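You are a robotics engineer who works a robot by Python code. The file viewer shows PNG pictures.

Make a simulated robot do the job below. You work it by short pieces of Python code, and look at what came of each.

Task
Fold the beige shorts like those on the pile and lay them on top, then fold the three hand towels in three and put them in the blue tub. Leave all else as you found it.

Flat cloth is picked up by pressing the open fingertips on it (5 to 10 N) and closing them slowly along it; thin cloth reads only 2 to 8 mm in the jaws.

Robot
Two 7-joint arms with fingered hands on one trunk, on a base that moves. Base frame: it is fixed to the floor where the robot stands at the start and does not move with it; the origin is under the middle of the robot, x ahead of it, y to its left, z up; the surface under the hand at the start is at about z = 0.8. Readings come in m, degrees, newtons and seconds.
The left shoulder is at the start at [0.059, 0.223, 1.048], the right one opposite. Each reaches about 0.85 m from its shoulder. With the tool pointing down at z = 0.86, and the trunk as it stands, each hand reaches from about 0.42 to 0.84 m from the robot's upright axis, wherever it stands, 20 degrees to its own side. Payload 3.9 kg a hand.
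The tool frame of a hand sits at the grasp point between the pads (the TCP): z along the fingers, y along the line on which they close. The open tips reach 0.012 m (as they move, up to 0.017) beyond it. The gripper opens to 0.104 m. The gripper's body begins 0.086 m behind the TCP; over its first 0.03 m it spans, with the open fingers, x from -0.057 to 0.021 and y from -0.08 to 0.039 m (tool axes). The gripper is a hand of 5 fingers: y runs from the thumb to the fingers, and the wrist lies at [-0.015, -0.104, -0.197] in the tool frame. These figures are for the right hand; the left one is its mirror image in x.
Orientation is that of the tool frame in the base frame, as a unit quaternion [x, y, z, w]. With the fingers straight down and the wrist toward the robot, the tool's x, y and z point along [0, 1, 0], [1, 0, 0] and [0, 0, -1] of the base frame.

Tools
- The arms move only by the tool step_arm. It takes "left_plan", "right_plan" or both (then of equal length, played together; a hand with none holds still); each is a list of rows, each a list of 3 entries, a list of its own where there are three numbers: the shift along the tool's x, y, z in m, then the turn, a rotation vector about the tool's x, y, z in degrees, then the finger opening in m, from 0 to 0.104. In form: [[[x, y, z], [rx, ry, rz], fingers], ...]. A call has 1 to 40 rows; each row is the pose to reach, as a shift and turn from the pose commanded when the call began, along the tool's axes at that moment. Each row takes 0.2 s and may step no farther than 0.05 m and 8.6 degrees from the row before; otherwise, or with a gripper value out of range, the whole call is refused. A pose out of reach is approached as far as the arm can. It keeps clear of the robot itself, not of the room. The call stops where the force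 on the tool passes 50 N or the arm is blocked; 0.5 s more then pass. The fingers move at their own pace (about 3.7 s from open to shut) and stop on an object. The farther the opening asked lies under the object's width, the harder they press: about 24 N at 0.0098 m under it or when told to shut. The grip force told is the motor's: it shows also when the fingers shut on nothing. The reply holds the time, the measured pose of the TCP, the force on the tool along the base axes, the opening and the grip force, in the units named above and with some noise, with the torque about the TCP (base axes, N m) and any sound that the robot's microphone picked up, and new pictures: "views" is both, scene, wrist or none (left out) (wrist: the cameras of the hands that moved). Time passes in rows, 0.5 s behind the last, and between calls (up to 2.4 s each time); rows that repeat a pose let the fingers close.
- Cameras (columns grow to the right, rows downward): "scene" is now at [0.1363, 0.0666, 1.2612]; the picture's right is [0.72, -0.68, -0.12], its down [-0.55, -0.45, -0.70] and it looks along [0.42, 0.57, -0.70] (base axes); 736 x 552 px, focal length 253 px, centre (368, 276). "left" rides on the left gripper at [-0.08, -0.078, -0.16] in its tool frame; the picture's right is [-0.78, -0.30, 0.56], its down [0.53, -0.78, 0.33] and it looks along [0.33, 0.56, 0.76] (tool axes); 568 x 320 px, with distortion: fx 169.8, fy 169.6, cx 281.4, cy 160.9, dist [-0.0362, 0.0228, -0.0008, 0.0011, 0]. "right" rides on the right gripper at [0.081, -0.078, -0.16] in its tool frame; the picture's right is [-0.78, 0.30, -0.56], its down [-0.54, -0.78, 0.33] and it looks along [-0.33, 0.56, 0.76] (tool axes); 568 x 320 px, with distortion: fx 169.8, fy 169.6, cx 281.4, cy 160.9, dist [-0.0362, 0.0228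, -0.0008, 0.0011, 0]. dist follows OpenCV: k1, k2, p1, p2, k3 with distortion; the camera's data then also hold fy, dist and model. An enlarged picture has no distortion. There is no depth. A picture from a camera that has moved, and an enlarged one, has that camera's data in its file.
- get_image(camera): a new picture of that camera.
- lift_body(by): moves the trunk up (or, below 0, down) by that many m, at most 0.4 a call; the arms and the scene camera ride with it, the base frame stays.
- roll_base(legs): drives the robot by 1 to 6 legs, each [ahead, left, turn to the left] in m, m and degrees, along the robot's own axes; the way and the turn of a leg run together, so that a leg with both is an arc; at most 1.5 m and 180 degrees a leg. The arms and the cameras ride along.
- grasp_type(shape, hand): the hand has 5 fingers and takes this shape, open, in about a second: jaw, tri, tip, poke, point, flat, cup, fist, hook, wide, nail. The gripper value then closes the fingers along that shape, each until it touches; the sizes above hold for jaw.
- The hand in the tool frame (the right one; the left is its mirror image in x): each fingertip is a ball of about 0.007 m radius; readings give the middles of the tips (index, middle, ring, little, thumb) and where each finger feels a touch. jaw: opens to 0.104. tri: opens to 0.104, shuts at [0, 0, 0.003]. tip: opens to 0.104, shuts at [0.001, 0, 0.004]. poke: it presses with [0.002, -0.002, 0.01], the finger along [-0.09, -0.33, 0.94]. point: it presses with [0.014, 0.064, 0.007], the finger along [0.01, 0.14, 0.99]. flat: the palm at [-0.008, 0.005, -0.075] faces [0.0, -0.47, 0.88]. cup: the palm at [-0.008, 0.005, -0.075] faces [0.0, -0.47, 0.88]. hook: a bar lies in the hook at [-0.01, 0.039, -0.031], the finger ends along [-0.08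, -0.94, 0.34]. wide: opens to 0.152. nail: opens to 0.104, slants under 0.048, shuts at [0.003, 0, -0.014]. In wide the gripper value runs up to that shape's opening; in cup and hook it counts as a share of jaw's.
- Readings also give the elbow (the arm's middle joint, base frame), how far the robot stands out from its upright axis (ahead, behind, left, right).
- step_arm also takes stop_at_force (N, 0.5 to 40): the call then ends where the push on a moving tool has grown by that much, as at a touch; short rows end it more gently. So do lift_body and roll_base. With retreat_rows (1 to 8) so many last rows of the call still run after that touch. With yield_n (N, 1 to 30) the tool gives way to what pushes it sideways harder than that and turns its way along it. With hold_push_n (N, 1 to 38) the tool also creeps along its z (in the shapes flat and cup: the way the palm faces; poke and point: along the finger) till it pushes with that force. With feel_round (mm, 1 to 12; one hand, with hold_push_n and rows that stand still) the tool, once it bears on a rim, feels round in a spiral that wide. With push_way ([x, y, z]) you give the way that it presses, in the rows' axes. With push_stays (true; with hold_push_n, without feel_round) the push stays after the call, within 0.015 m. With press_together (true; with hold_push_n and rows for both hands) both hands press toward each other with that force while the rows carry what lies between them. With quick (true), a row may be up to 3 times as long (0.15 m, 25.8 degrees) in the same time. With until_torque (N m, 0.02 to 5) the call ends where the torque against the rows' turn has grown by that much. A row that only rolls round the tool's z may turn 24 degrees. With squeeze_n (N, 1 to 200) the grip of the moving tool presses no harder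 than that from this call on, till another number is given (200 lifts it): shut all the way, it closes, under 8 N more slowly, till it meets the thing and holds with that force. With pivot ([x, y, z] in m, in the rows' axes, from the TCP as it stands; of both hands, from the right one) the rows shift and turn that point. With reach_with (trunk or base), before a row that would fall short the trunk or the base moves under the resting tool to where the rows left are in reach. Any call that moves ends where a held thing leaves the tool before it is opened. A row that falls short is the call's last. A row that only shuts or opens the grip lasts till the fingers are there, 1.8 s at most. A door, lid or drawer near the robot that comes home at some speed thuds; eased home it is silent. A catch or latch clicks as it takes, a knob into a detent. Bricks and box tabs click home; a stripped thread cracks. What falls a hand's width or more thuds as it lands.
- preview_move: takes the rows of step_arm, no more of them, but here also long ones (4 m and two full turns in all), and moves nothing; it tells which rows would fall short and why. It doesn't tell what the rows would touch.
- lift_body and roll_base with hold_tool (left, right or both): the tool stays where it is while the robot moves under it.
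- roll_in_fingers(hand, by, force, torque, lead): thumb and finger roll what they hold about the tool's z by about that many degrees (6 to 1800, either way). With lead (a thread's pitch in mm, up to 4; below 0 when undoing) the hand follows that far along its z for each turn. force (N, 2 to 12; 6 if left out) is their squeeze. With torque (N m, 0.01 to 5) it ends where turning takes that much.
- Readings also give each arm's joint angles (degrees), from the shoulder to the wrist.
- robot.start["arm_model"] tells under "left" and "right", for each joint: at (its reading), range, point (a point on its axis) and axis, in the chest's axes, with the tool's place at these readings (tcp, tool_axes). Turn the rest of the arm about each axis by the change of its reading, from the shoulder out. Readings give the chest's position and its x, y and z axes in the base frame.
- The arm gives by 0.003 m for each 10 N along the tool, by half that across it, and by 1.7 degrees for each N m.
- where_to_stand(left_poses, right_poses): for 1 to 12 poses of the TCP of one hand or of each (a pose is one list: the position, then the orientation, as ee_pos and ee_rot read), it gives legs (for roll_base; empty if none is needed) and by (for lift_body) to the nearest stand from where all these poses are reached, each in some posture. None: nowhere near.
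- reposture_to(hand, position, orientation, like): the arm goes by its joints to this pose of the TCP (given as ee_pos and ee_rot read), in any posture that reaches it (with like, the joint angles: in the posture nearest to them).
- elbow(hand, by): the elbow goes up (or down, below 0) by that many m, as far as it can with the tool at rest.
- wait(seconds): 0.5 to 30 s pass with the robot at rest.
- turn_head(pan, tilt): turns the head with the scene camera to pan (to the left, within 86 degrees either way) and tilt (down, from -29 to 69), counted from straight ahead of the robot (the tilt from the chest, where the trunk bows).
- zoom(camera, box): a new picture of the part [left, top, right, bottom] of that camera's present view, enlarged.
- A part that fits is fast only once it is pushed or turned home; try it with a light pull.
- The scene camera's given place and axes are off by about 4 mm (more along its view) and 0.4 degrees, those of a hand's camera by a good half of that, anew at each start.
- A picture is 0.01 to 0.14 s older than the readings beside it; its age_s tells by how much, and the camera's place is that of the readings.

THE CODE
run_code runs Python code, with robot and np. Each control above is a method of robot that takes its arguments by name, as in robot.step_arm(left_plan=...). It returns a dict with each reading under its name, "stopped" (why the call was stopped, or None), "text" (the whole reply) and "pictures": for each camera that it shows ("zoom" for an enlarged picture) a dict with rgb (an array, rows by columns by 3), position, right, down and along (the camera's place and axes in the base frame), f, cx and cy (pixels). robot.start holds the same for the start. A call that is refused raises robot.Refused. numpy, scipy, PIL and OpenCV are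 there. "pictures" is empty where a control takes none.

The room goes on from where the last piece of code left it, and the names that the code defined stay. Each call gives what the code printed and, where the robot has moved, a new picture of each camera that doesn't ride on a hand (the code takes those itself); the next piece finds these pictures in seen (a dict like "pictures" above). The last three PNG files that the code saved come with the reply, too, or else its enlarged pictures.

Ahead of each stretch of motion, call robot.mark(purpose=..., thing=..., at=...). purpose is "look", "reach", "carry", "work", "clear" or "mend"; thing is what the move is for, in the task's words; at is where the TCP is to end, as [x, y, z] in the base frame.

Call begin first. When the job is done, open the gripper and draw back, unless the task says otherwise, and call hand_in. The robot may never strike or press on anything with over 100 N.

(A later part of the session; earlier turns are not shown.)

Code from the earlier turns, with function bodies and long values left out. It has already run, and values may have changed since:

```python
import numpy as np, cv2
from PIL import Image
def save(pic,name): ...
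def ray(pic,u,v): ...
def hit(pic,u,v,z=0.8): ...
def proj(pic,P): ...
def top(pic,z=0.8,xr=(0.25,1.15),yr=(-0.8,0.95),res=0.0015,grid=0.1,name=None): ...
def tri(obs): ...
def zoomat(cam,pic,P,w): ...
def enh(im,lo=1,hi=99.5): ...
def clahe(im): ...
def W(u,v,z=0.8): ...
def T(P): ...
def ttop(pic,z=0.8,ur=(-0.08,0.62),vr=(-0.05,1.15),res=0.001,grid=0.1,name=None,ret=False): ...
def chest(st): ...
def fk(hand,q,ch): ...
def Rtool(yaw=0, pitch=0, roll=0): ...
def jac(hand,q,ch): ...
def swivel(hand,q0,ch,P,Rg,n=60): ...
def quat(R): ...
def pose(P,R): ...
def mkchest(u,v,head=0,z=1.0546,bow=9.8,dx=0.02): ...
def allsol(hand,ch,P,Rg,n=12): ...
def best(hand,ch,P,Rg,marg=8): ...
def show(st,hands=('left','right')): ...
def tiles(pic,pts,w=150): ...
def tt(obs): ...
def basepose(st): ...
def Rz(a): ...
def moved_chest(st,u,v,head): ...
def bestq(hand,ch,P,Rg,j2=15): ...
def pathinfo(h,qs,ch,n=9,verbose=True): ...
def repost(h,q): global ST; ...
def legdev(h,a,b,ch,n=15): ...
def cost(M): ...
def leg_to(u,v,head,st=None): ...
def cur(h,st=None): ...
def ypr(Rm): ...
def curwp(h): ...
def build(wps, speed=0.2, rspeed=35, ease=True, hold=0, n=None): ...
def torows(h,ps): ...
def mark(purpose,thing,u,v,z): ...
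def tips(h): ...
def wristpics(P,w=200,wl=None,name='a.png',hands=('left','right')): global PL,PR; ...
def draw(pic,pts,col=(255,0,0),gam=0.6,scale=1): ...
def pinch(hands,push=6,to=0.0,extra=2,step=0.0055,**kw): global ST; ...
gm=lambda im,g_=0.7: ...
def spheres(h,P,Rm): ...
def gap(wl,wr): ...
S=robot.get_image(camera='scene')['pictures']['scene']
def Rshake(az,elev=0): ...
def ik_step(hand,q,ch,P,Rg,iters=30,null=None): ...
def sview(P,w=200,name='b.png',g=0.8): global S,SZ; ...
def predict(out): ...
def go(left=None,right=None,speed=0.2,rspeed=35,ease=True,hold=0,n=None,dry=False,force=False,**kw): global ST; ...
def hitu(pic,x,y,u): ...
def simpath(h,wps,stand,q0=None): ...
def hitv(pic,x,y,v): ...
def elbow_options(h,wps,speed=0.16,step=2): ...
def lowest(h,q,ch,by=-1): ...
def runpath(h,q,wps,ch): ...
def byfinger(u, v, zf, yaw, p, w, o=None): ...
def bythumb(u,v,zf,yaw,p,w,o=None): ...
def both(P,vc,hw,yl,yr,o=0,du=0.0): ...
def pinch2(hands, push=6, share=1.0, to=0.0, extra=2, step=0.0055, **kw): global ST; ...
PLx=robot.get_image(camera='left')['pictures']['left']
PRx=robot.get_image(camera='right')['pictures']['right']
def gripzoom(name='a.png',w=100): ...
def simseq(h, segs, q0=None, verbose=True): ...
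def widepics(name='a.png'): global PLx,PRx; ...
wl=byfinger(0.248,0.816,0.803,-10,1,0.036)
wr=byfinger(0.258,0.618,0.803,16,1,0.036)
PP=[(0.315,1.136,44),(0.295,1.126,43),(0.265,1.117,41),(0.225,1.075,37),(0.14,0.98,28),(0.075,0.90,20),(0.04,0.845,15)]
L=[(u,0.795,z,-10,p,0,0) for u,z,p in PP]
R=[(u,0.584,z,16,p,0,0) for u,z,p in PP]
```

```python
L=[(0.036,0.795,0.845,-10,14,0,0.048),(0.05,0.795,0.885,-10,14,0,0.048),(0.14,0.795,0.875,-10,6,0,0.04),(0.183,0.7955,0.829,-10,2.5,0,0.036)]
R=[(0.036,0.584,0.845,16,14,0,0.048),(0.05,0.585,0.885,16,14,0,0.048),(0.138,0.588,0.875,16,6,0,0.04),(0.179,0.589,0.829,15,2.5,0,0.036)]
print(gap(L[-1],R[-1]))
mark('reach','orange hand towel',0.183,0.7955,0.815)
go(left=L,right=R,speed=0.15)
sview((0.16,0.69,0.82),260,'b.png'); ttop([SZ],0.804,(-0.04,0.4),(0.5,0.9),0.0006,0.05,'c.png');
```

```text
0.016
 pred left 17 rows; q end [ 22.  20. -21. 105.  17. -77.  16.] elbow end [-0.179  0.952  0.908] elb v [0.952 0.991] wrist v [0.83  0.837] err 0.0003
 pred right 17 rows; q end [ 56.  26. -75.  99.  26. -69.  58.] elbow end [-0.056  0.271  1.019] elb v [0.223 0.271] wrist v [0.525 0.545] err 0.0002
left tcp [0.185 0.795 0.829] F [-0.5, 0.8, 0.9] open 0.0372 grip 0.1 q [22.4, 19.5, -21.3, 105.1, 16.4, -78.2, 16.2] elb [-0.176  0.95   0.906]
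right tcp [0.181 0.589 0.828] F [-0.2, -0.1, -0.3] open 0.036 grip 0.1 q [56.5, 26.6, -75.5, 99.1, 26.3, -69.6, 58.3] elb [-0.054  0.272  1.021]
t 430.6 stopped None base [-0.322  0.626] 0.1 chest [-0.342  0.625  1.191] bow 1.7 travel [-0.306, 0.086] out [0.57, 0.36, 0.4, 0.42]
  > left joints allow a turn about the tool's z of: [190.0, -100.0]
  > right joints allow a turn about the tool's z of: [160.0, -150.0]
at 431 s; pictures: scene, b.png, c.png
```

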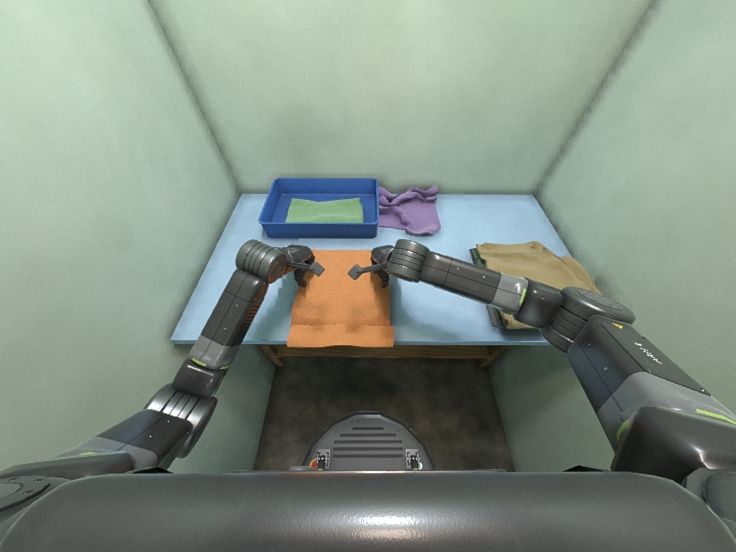

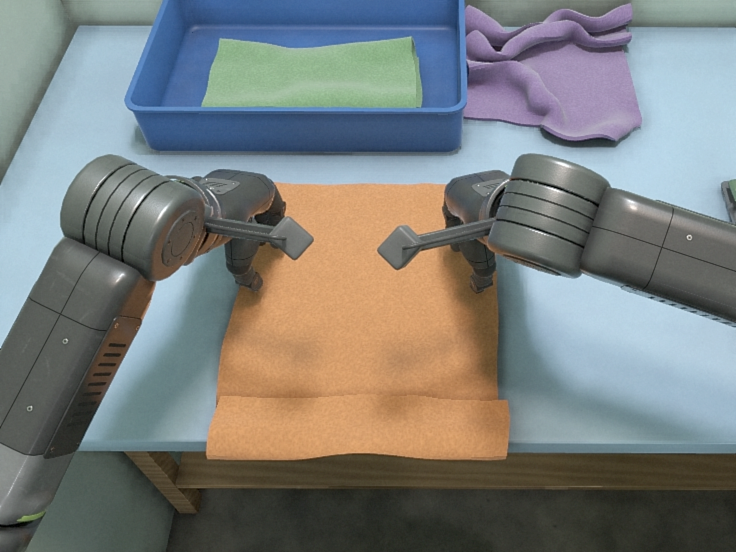

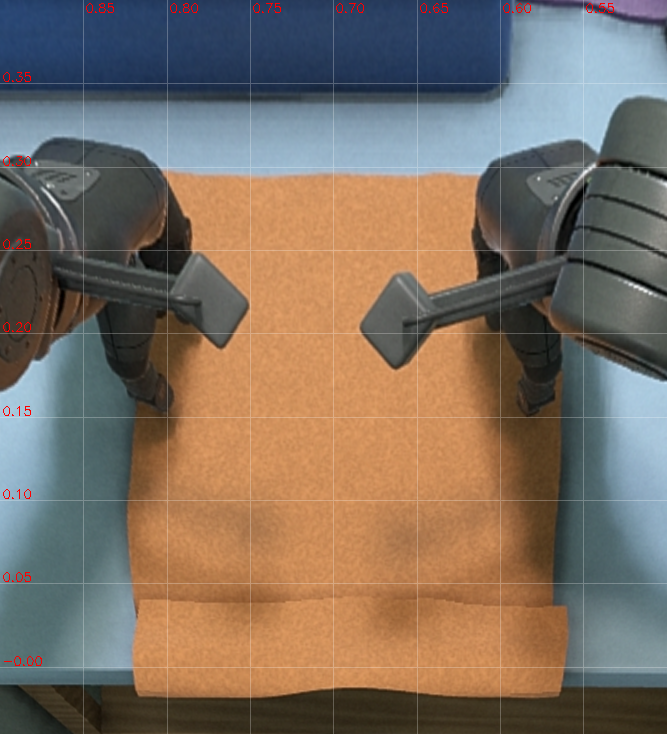

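```python
go(left=[(0.183,0.7955,0.807,-10,2.5,0,0.036)],right=[(0.179,0.589,0.807,15,2.5,0,0.036)],speed=0.03,ease=False,stop_at_force=4)
print(tips('left'),tips('right'))
mark('work','orange hand towel',0.183,0.7955,0.814)
pinch2(('left','right'),push=7,share=0.0)
print(tips('left'),tips('right'))
gripzoom(w=150); sview((0.16,0.69,0.82),260,'b.png'); ttop([SZ],0.808,(-0.04,0.4),(0.5,0.9),0.0006,0.05,'c.png');
```

```text
pred left 4 rows; q end [ 20.  20. -21. 103.  16. -74.  16.] elbow end [-0.187  0.949  0.902] elb v [0.949 0.949] wrist v [0.829 0.83 ] err 0.0001
 pred right 4 rows; q end [ 54.  26. -77.  97.  24. -67.  59.] elbow end [-0.059  0.273  1.011] elb v [0.272 0.273] wrist v [0.545 0.546] err 0.0001
left tcp [0.184 0.795 0.815] F [0.0, 0.0, 3.1] open 0.0357 grip 0.0 q [21.2, 19.5, -21.6, 103.9, 15.8, -76.0, 16.1] elb [-0.182  0.95   0.904]
right tcp [0.18  0.59  0.815] F [0.1, -0.3, 2.2] open 0.0342 grip 0.1 q [55.0, 26.3, -75.7, 98.0, 24.8, -68.0, 58.5] elb [-0.058  0.273  1.014]
t 432.1 stopped stopped in row 4 (left hand): the force on the tool changed by as much as was asked; the commanded pose now lies on the row's line, as far along as the tool got base [-0.322  0.626] 0.1 chest [-0.343  0.624  1.191] bow 1.6 travel [-0.306, 0.086] out [0.57, 0.36, 0.4, 0.42]
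  > left joints allow a turn about the tool's z of: [190.0, -100.0]
  > right joints allow a turn about the tool's z of: [160.0, -150.0]
  > stopped in row 4 (left hand): the force on the tool changed by as much as was asked; the commanded pose now lies on the row's line, as far along as the tool got
[[0.208 0.785 0.812]
 [0.21  0.802 0.813]
 [0.214 0.817 0.817]
 [0.217 0.832 0.829]
 [0.158 0.799 0.811]] [[0.202 0.602 0.812]
 [0.205 0.586 0.813]
 [0.211 0.569 0.817]
 [0.218 0.555 0.828]
 [0.155 0.582 0.812]]
left tcp [0.184 0.794 0.813] F [-1.0, -0.3, 7.7] open 0.0087 grip 24.1 q [20.7, 19.5, -21.5, 103.6, 15.7, -74.8, 16.0] elb [-0.184  0.95   0.903]
right tcp [0.18  0.588 0.813] F [1.0, -1.2, 8.5] open 0.0072 grip 23.6 q [54.6, 26.4, -75.7, 97.8, 24.0, -67.3, 58.7] elb [-0.06   0.273  1.013]
t 435.8 stopped None base [-0.322  0.625] 0.1 chest [-0.344  0.624  1.191] bow 1.6 travel [-0.306, 0.086] out [0.56, 0.36, 0.4, 0.42]
  > left joints allow a turn about the tool's z of: [190.0, -100.0]
  > right joints allow a turn about the tool's z of: [80.0, -150.0]
[[0.195 0.787 0.81 ]
 [0.196 0.803 0.812]
 [0.196 0.82  0.813]
 [0.199 0.833 0.826]
 [0.181 0.794 0.813]] [[0.188 0.6   0.809]
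 [0.196 0.581 0.811]
 [0.195 0.563 0.812]
 [0.199 0.549 0.825]
 [0.175 0.59  0.811]]
at 436 s; pictures: scene, a.png, b.png, c.png
```

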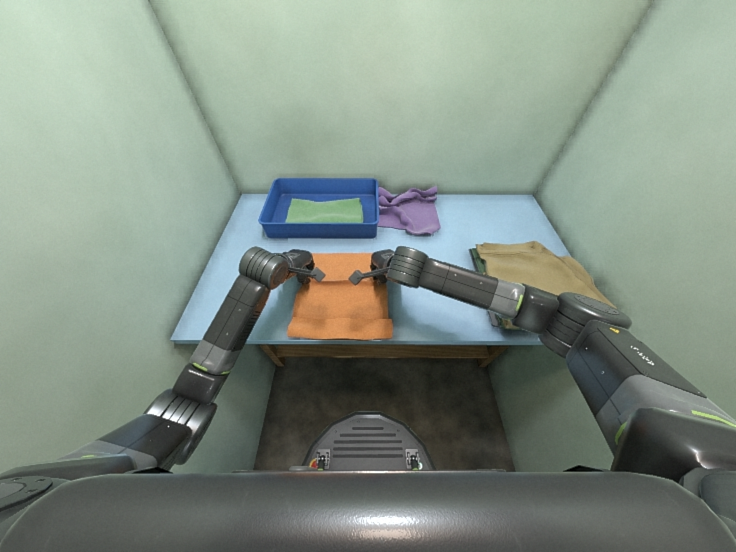

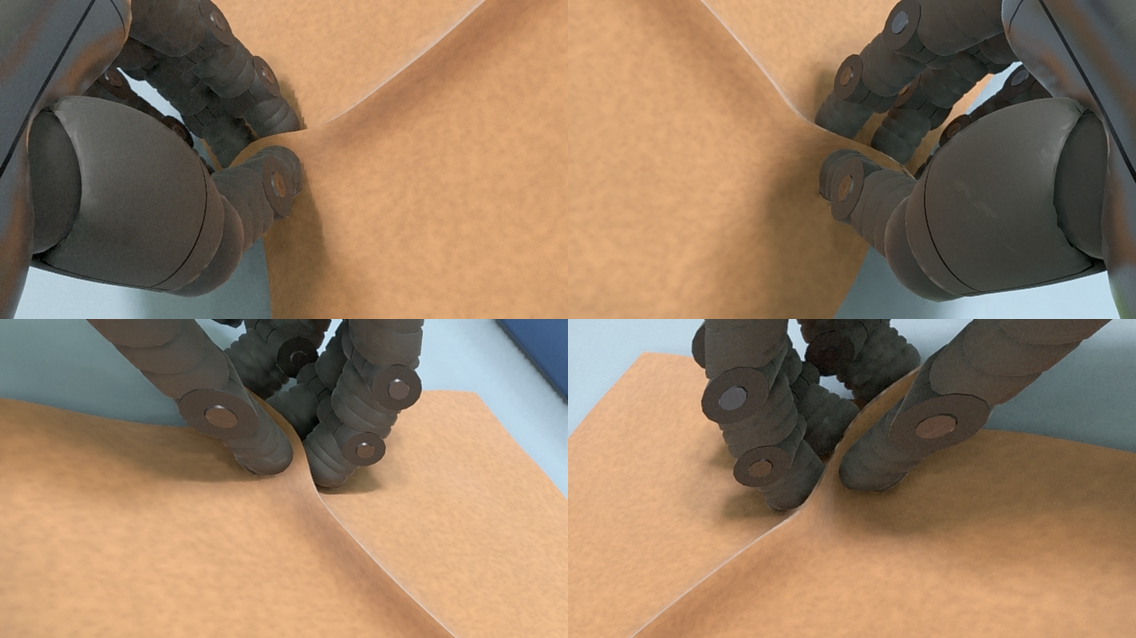

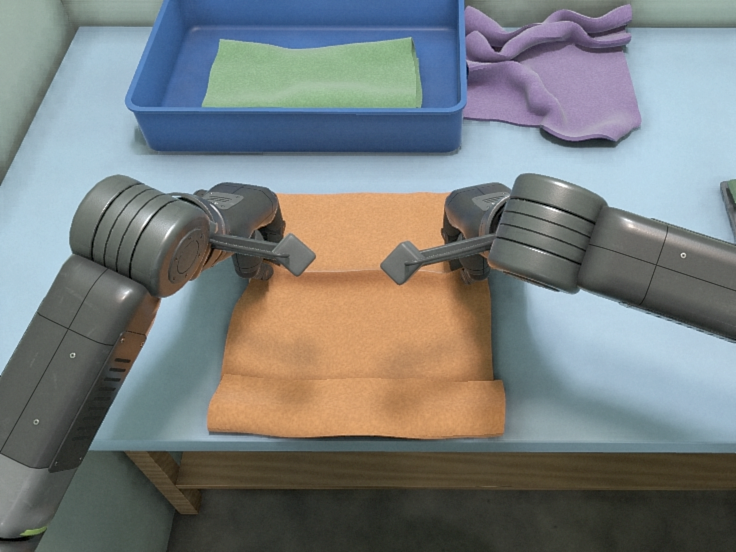

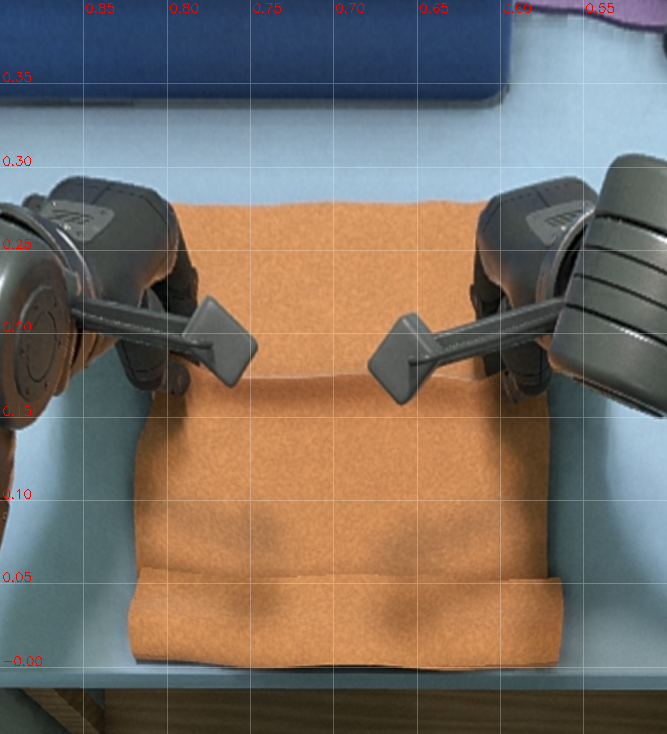

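```python
L=[(0.182,0.7955,0.86,-10,6,0,0),(0.17,0.805,0.99,-10,20,0,0),(0.22,0.84,1.10,-10,28,0,0),(0.31,0.874,1.155,-10,32,0,0)]
R=[(0.180,0.5875,0.86,15,6,0,0),(0.17,0.596,0.99,16,20,0,0),(0.22,0.631,1.10,16,28,0,0),(0.31,0.665,1.159,16,32,0,0)]
mark('carry','orange hand towel',*L[-1][:3])
go(left=L,right=R,speed=0.15)
sview((0.3,0.77,1.0),260,'b.png'); widepics()
```

```text
pred left 16 rows; q end [ 54.  24.  -9.  99.  30. -77.   6.] elbow end [-0.054  0.976  1.026] elb v [0.95  0.981] wrist v [0.83  0.922] err 0.0002
 pred right 16 rows; q end [ 83.  13. -63.  87.  25. -70.  52.] elbow end [0.016 0.344 1.149] elb v [0.248 0.344] wrist v [0.535 0.597] err 0.0002
left tcp [0.312 0.876 1.15 ] F [-0.7, 0.3, 0.3] open 0.0021 grip 24.0 q [54.1, 24.1, -9.2, 99.4, 29.5, -77.5, 6.8] elb [-0.053  0.978  1.024]
right tcp [0.311 0.668 1.153] F [-0.2, 0.4, -0.8] open 0.003 grip 24.0 q [81.9, 13.0, -62.7, 88.2, 25.0, -70.0, 52.0] elb [0.017 0.345 1.146]
t 439.7 stopped None base [-0.322  0.626] 0.1 chest [-0.341  0.625  1.192] bow 1.7 travel [-0.306, 0.086] out [0.67, 0.36, 0.42, 0.35]
  > left joints allow a turn about the tool's z of: [160.0, -190.0]
  > right joints allow a turn about the tool's z of: [110.0, -110.0]
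at 441 s; pictures: scene, b.png, a.png
```

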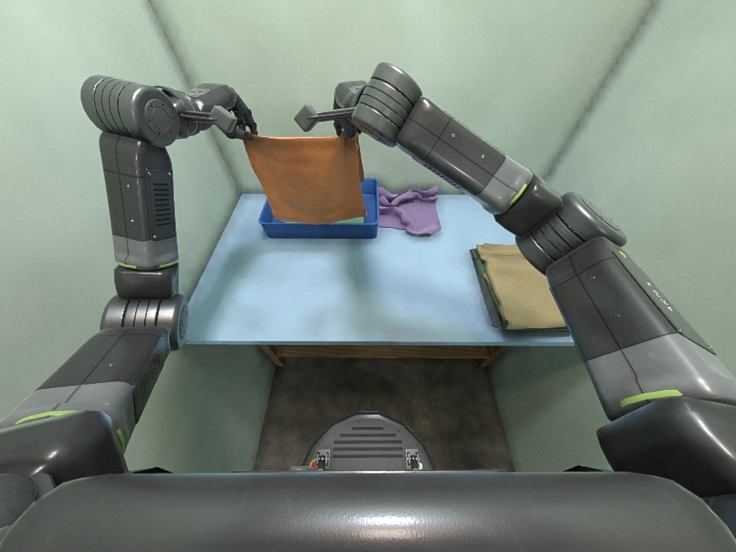

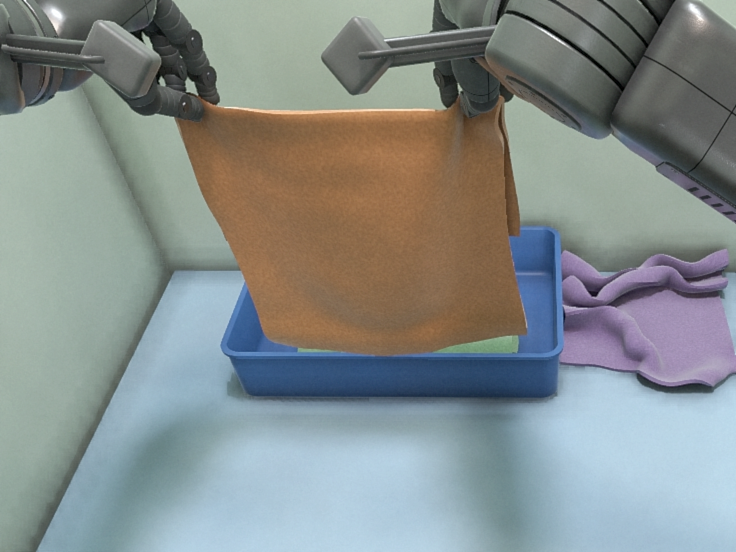

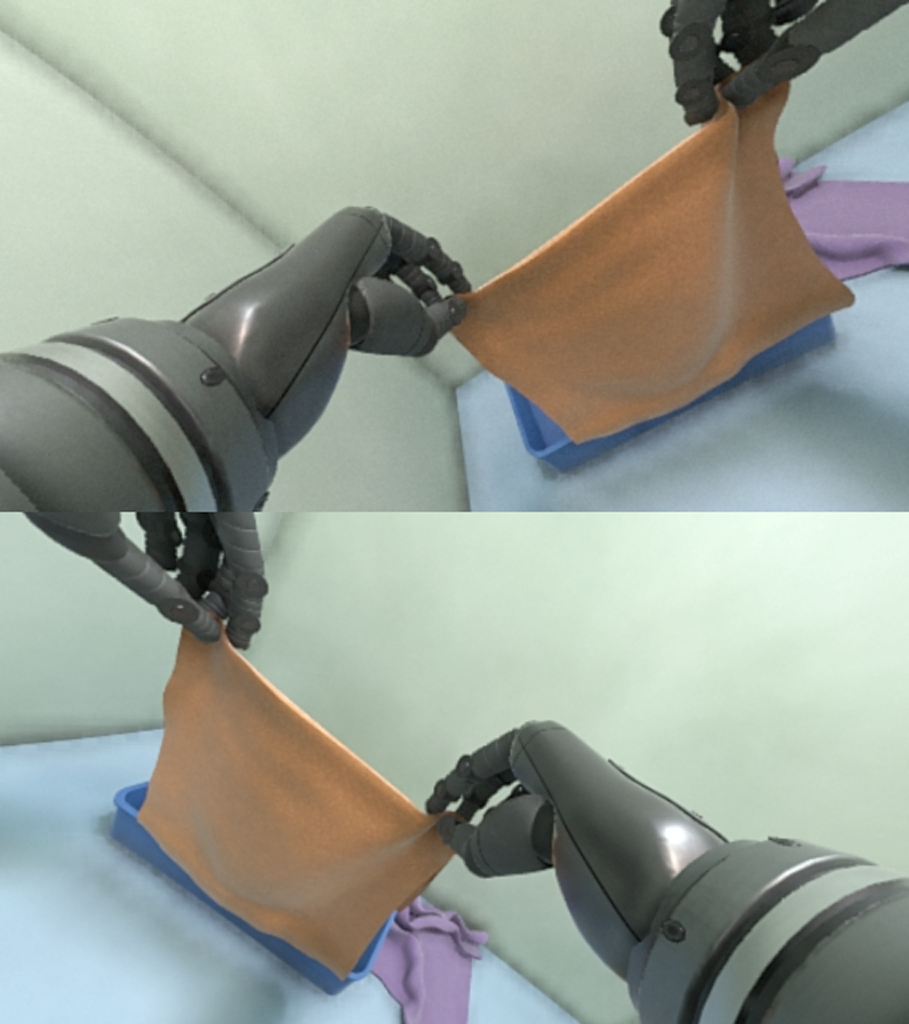

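```python
print('longL',tt([(SZ,268,341),(PLx,577/1.6,444/1.6),(PRx,138/1.6,(819-512)/1.6)]))
print('longR',tt([(SZ,527,334),(PLx,854/1.6,302/1.6),(PRx,345/1.6,(978-512)/1.6)]))
print('shortR',tt([(SZ,519,235),(PRx,398/1.6,(910-512)/1.6)]))
gripzoom('c.png',w=100)
mark('carry','orange hand towel',0.55,0.878,1.11)
ST=robot.roll_base(legs=[leg_to(-0.20,0.63,0.0)]); show(ST)
L=[(0.50,0.878,1.14,-10,33,0,0),(0.55,0.878,1.11,-10,33,0,0)]; R=[(0.50,0.669,1.143,16,33,0,0),(0.55,0.669,1.113,16,33,0,0)]
go(left=L,right=R,speed=0.11)
sview((0.52,0.78,0.9),220,'b.png'); widepics()
```

```text
longL (array([0.336, 0.899, 0.895]), [1.7, 0.9, 1.4])
longR (array([0.319, 0.626, 0.92 ]), [3.4, 1.9, 2.5])
shortR (array([0.341, 0.633, 1.017]), [4.4, 2.5])
left tcp [0.434 0.879 1.151] F [-0.5, 0.3, 0.4] open 0.0021 grip 24.0 q [54.1, 24.1, -9.2, 99.5, 29.4, -77.5, 6.9] elb [0.069 0.982 1.024]
right tcp [0.432 0.671 1.153] F [0.2, -0.3, -0.3] open 0.003 grip 24.2 q [81.9, 13.0, -62.7, 88.3, 24.9, -70.0, 52.1] elb [0.137 0.348 1.146]
t 443.2 stopped None base [-0.2    0.629] -0.4 chest [-0.22   0.63   1.192] bow 1.7 travel [-0.307, 0.085] out [0.67, 0.36, 0.42, 0.35]
 pred left 8 rows; q end [ 63.  18. -13.  67.  29. -56.  -4.] elbow end [0.104 0.945 1.058] elb v [0.945 0.979] wrist v [0.927 0.927] err 0.0002
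 pred right 8 rows; q end [ 83.   3. -64.  53.  27. -45.  42.] elbow end [0.145 0.406 1.152] elb v [0.352 0.406] wrist v [0.601 0.603] err 0.0002
left tcp [0.551 0.878 1.109] F [-0.6, -0.1, 0.3] open 0.0021 grip 24.0 q [62.7, 17.5, -13.3, 68.0, 28.8, -55.9, -3.5] elb [0.103 0.945 1.057]
right tcp [0.55  0.668 1.112] F [-0.1, 0.4, -0.6] open 0.003 grip 24.2 q [82.4, 3.2, -62.2, 54.0, 25.9, -45.7, 41.0] elb [0.143 0.405 1.148]
t 446.5 stopped None base [-0.2    0.629] -0.4 chest [-0.218  0.63   1.192] bow 1.7 travel [-0.307, 0.085] out [0.78, 0.36, 0.38, 0.3]
  > left joints allow a turn about the tool's z of: [60.0, -100.0]
  > right joints allow a turn about the tool's z of: [60.0, -30.0]
at 448 s; pictures: scene, c.png, b.png, a.png
```

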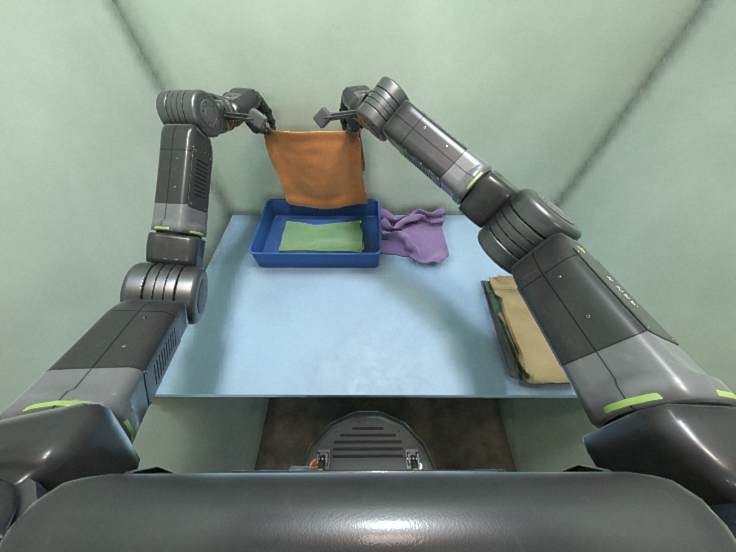

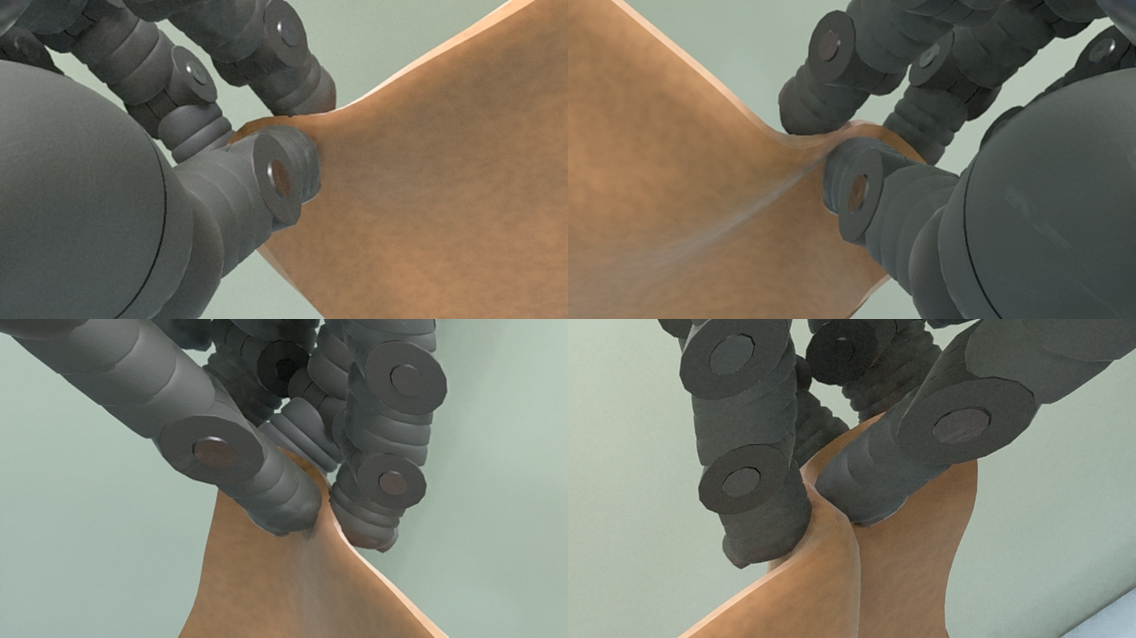

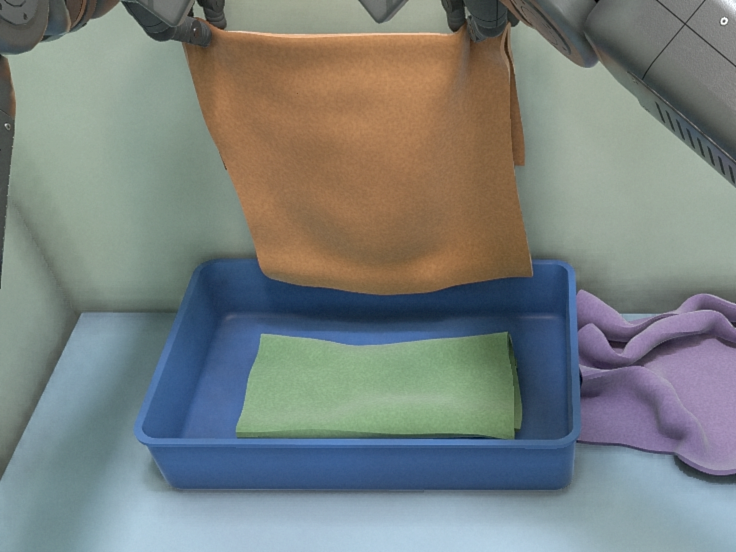

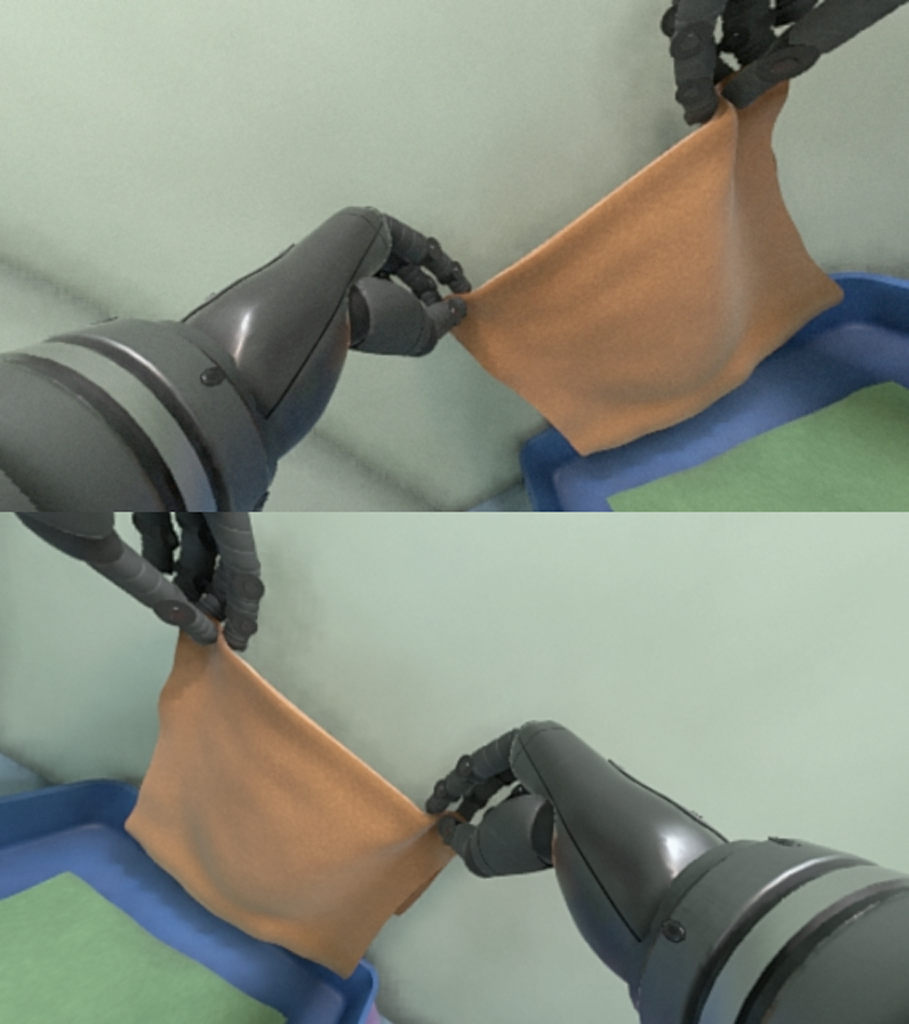

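```python
print('longL',tt([(SZ,264,275),(PLx,584/1.6,457/1.6),(PRx,125/1.6,(826-512)/1.6)]))
print('longR',tt([(SZ,532,277),(PLx,843/1.6,297/1.6),(PRx,348/1.6,(977-512)/1.6)]))
print('mid',[hitu(SZ,395,295,u) for u in (0.55,0.56,0.57)])
print('shortR',tt([(SZ,525,165),(PRx,401/1.6,(914-512)/1.6)]))
print('greenFL',tt([(SZ,261,334),(PLx,607/1.6,498/1.6),(PRx,69/1.6,(872-512)/1.6)]))
print('greenFR',tt([(SZ,508,332),(PLx,893/1.6,382/1.6)]))
```

```text
longL (array([0.563, 0.895, 0.868]), [3.5, 3.1, 3.0])
longR (array([0.572, 0.624, 0.866]), [9.7, 4.3, 2.5])
mid [array([0.55 , 0.764, 0.854]), array([0.56 , 0.766, 0.846]), array([0.57 , 0.768, 0.838])]
shortR (array([0.581, 0.632, 0.977]), [6.5, 3.5])
greenFL (array([0.547, 0.907, 0.806]), [0.9, 0.8, 1.2])
greenFR (array([0.536, 0.653, 0.821]), [2.1, 1.5])
at 448 s; pictures: none, as the robot has not moved
```

```python
PP=[(0.532,1.092,32),(0.514,1.074,30),(0.47,1.031,26),(0.432,0.99,22),(0.41,0.965,19)]
L=[(u,0.880,z+0.002,-10,p,0,0) for u,z,p in PP]; R=[(u,0.671,z-0.004,16,p,0,0) for u,z,p in PP]
mark('work','orange hand towel',*L[-1][:3])
go(left=L,right=R,speed=0.09)
sview((0.45,0.78,0.87),200,'b.png')
z1=zoomat('scene',S,W(0.47,0.64,0.85),50); Image.fromarray(gm(z1['rgb'],0.7)).save('c.png'); widepics()
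```

```text
pred left 13 rows; q end [ 36.  25. -11.  98.  28. -70.   6.] elbow end [0.005 0.985 0.956] elb v [0.948 0.985] wrist v [0.923 0.928] err 0.0003
 pred right 13 rows; q end [ 66.  13. -68.  86.  20. -66.  54.] elbow end [0.115 0.351 1.056] elb v [0.351 0.403] wrist v [0.602 0.612] err 0.0003
left tcp [0.41  0.88  0.967] F [-0.4, -0.2, 0.3] open 0.0021 grip 24.2 q [35.6, 24.8, -11.1, 98.6, 27.3, -70.0, 6.1] elb [0.002 0.985 0.956]
right tcp [0.41  0.67  0.961] F [-0.2, 0.8, -0.5] open 0.003 grip 23.7 q [66.5, 13.3, -68.9, 85.7, 20.3, -65.3, 54.3] elb [0.114 0.348 1.062]
t 451.2 stopped None base [-0.2    0.629] -0.4 chest [-0.22   0.63   1.193] bow 1.7 travel [-0.307, 0.085] out [0.65, 0.36, 0.43, 0.35]
  > left joints allow a turn about the tool's z of: [170.0, -190.0]
  > right joints allow a turn about the tool's z of: [100.0, -110.0]
at 452 s; pictures: scene, b.png, c.png, a.png
```

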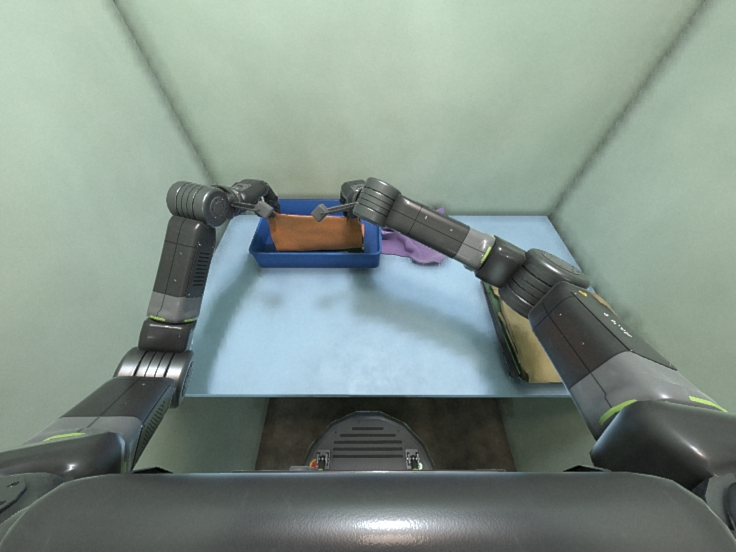

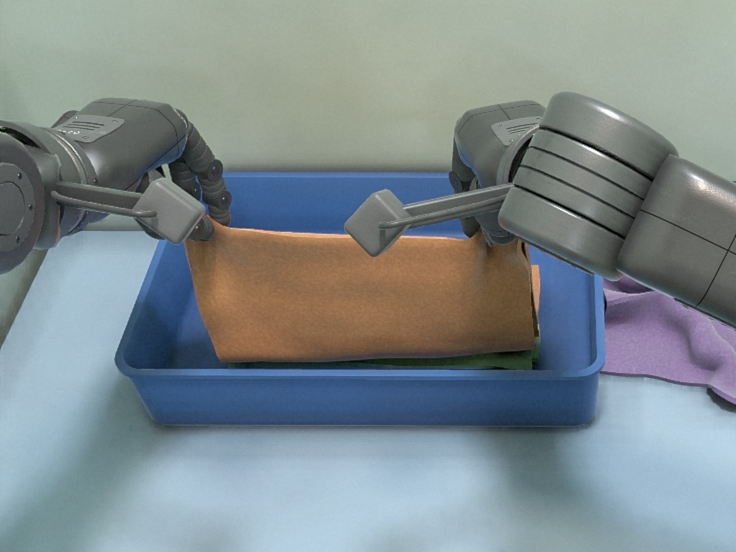

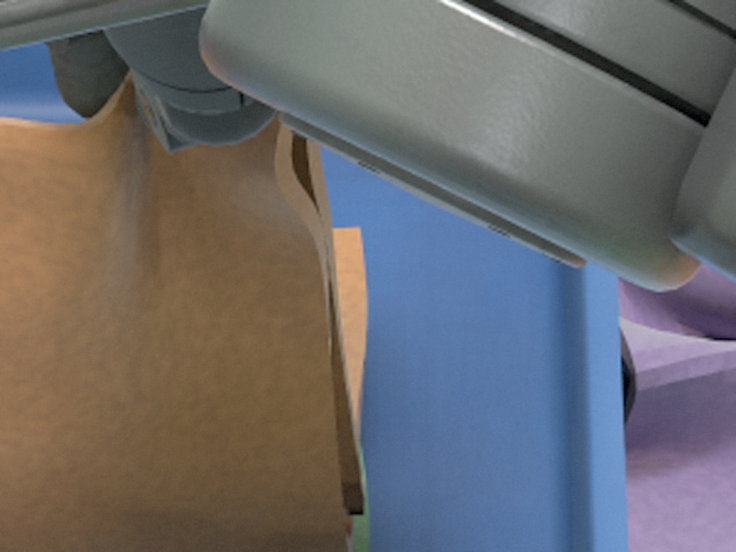

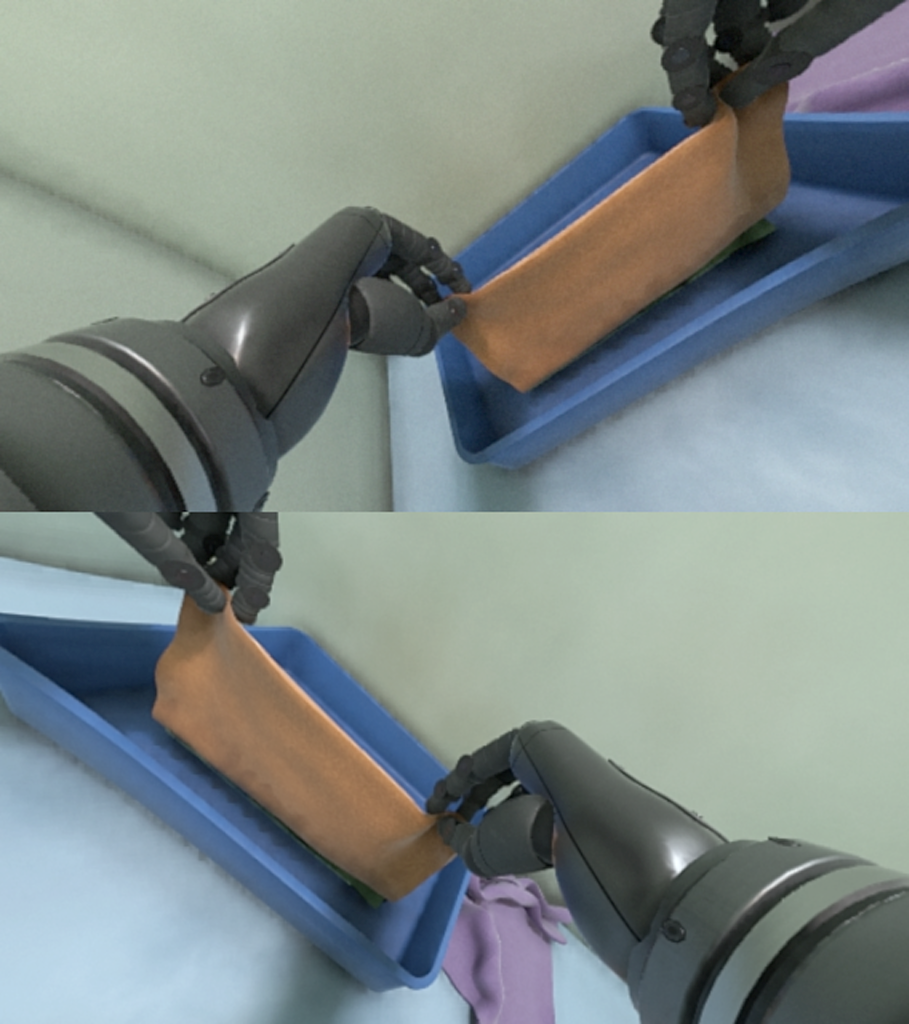

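```python
print('corner',[T(hit(z1,360,228,z)) for z in (0.822,0.828)])
print('bendL',tt([(SZ,221,361),(PLx,524/1.6,393/1.6),(PRx,152/1.6,(714-512)/1.6)]))
print('bendR',tt([(SZ,533,350),(PLx,787/1.6,197/1.6),(PRx,390/1.6,(901-512)/1.6)]))
print('short tip',[hitu(z1,362,513,u) for u in (0.41,0.42)])
```

```text
corner [array([0.516, 0.642, 0.822]), array([0.509, 0.642, 0.828])]
bendL (array([0.404, 0.907, 0.823]), [5.8, 0.9, 2.7])
bendR (array([0.405, 0.642, 0.841]), [9.7, 4.5, 1.7])
short tip [array([0.41 , 0.641, 0.841]), array([0.42 , 0.641, 0.831])]
at 452 s; pictures: none, as the robot has not moved
```

```python
PP=[(0.412,0.954,18),(0.44,0.943,17),(0.478,0.92,15),(0.506,0.885,14),(0.519,0.854,14)]
L=[(u,0.880,z+0.001,-10,p,0,0) for u,z,p in PP]; R=[(u,0.671,z-0.002,16,p,0,0) for u,z,p in PP]
mark('work','orange hand towel',*L[-1][:3])
go(left=L,right=R,speed=0.10)
widepics(); sview((0.45,0.78,0.85),160,'b.png')
Image.fromarray(np.hstack([ttop([PLx],0.84,(0.34,0.58),(0.6,0.95),0.0006,0.05),ttop([PRx],0.84,(0.34,0.58),(0.6,0.95),0.0006,0.05)])).save('c.png')
```

```text
pred left 10 rows; q end [ 51.  15. -17.  51.  30. -47.  -9.] elbow end [0.073 0.931 0.999] elb v [0.931 0.984] wrist v [0.921 0.923] err 0.0002
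 pred right 10 rows; q end [ 70.  -9. -69.  25.  35. -33.  31.] elbow end [0.12  0.472 1.08 ] elb v [0.351 0.472] wrist v [0.612 0.615] err 0.0001
left tcp [0.518 0.879 0.855] F [-0.3, 0.4, 1.2] open 0.0021 grip 23.5 q [50.5, 15.3, -17.1, 52.5, 29.7, -47.9, -8.5] elb [0.071 0.932 0.998]
right tcp [0.52  0.672 0.852] F [0.1, 0.3, 0.7] open 0.003 grip 24.0 q [71.7, -7.1, -78.1, 26.8, 41.8, -31.7, 34.7] elb [0.122 0.465 1.086]
t 454.5 stopped None base [-0.2    0.629] -0.4 chest [-0.219  0.63   1.192] bow 1.7 travel [-0.307, 0.085] out [0.77, 0.36, 0.37, 0.28]
  > left joints allow a turn about the tool's z of: [30.0, -80.0]
  > right joints allow a turn about the tool's z of: [20.0, 0.0]
at 455 s; pictures: scene, a.png, b.png, c.png
```

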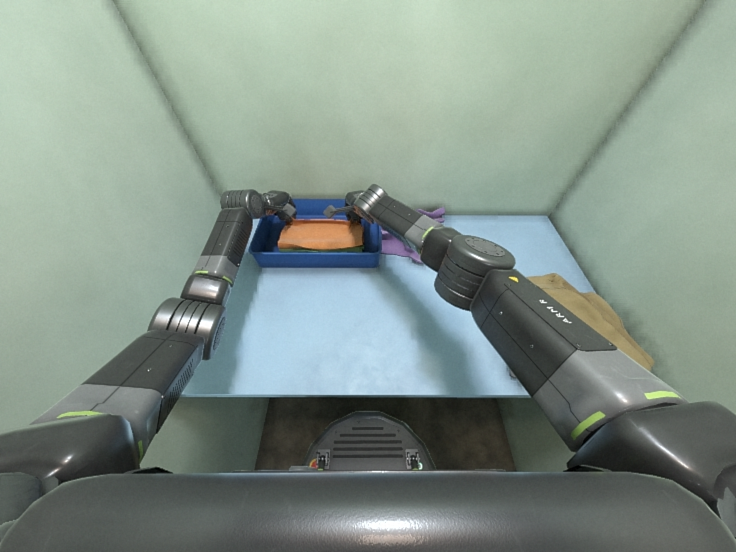

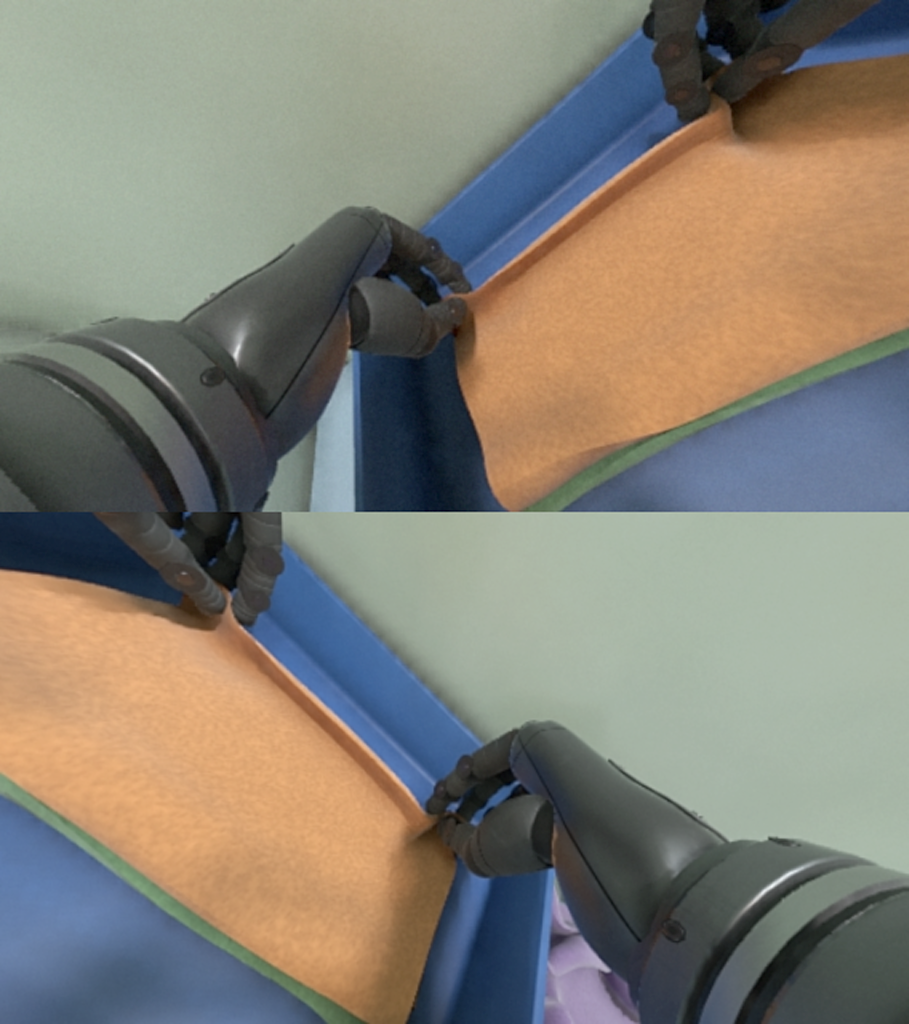

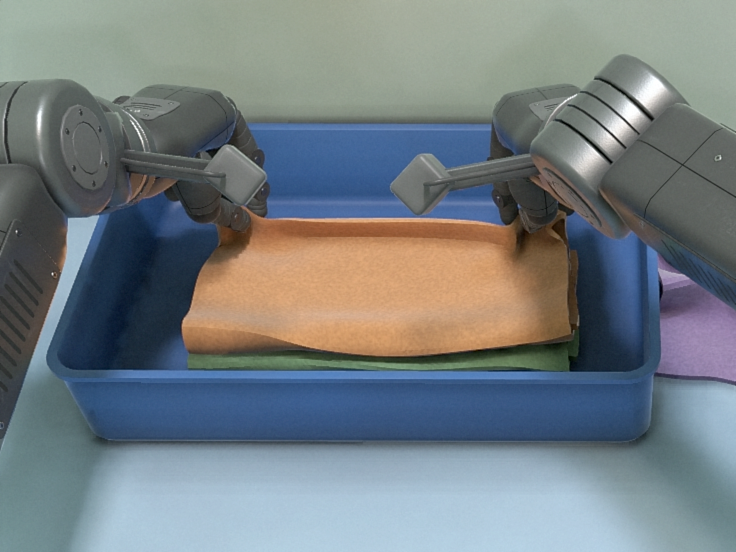

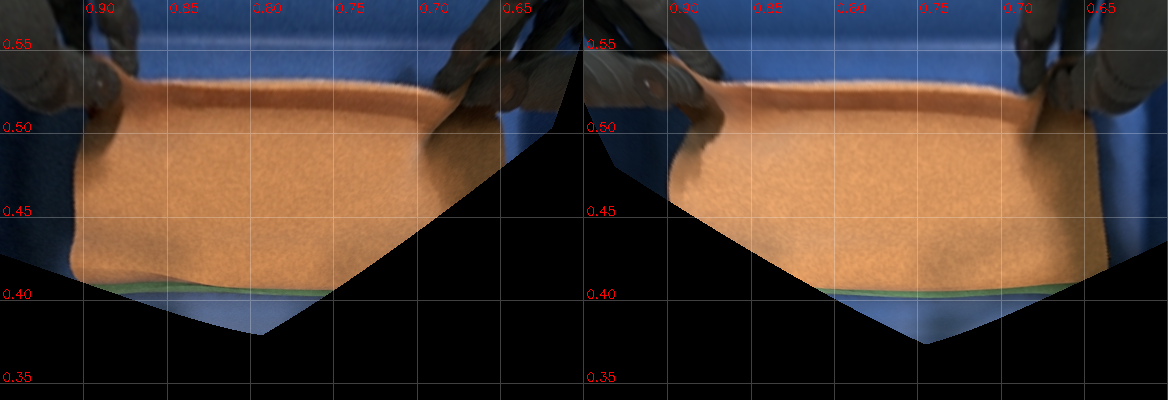

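```python
L=[(0.533,0.880,0.853,-10,19,0,0)]; R=[(0.533,0.671,0.851,16,19,0,0)]
mark('work','orange hand towel',*L[-1][:3])
go(left=L,right=R,speed=0.04,rspeed=12)
widepics(); sview((0.45,0.78,0.85),160,'b.png')
Image.fromarray(np.hstack([ttop([PLx],0.84,(0.34,0.58),(0.6,0.95),0.0006,0.05),ttop([PRx],0.84,(0.34,0.58),(0.6,0.95),0.0006,0.05)])).save('c.png')
```

```text
pred left 4 rows; q end [ 50.  15. -16.  49.  32. -40. -12.] elbow end [0.072 0.928 0.996] elb v [0.928 0.931] wrist v [0.921 0.923] err 0.0002
 pred right 4 rows; q end [ 71.  -9. -79.  22.  37. -25.  38.] elbow end [0.121 0.476 1.082] elb v [0.469 0.476] wrist v [0.612 0.614] err 0.0002
left tcp [0.533 0.881 0.853] F [-0.5, -0.1, 0.4] open 0.0021 grip 23.9 q [50.3, 14.7, -16.3, 49.7, 31.2, -40.6, -11.2] elb [0.07  0.929 0.996]
right tcp [0.533 0.672 0.851] F [-0.8, 0.8, 0.5] open 0.003 grip 23.8 q [70.9, -8.4, -79.1, 23.5, 36.0, -25.3, 39.4] elb [0.12  0.472 1.082]
t 455.9 stopped None base [-0.2    0.629] -0.4 chest [-0.219  0.63   1.192] bow 1.7 travel [-0.307, 0.085] out [0.78, 0.36, 0.37, 0.28]
  > left joints allow a turn about the tool's z of: [30.0, -80.0]
  > right joints allow a turn about the tool's z of: [20.0, 0.0]
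at 456 s; pictures: scene, a.png, b.png, c.png
```

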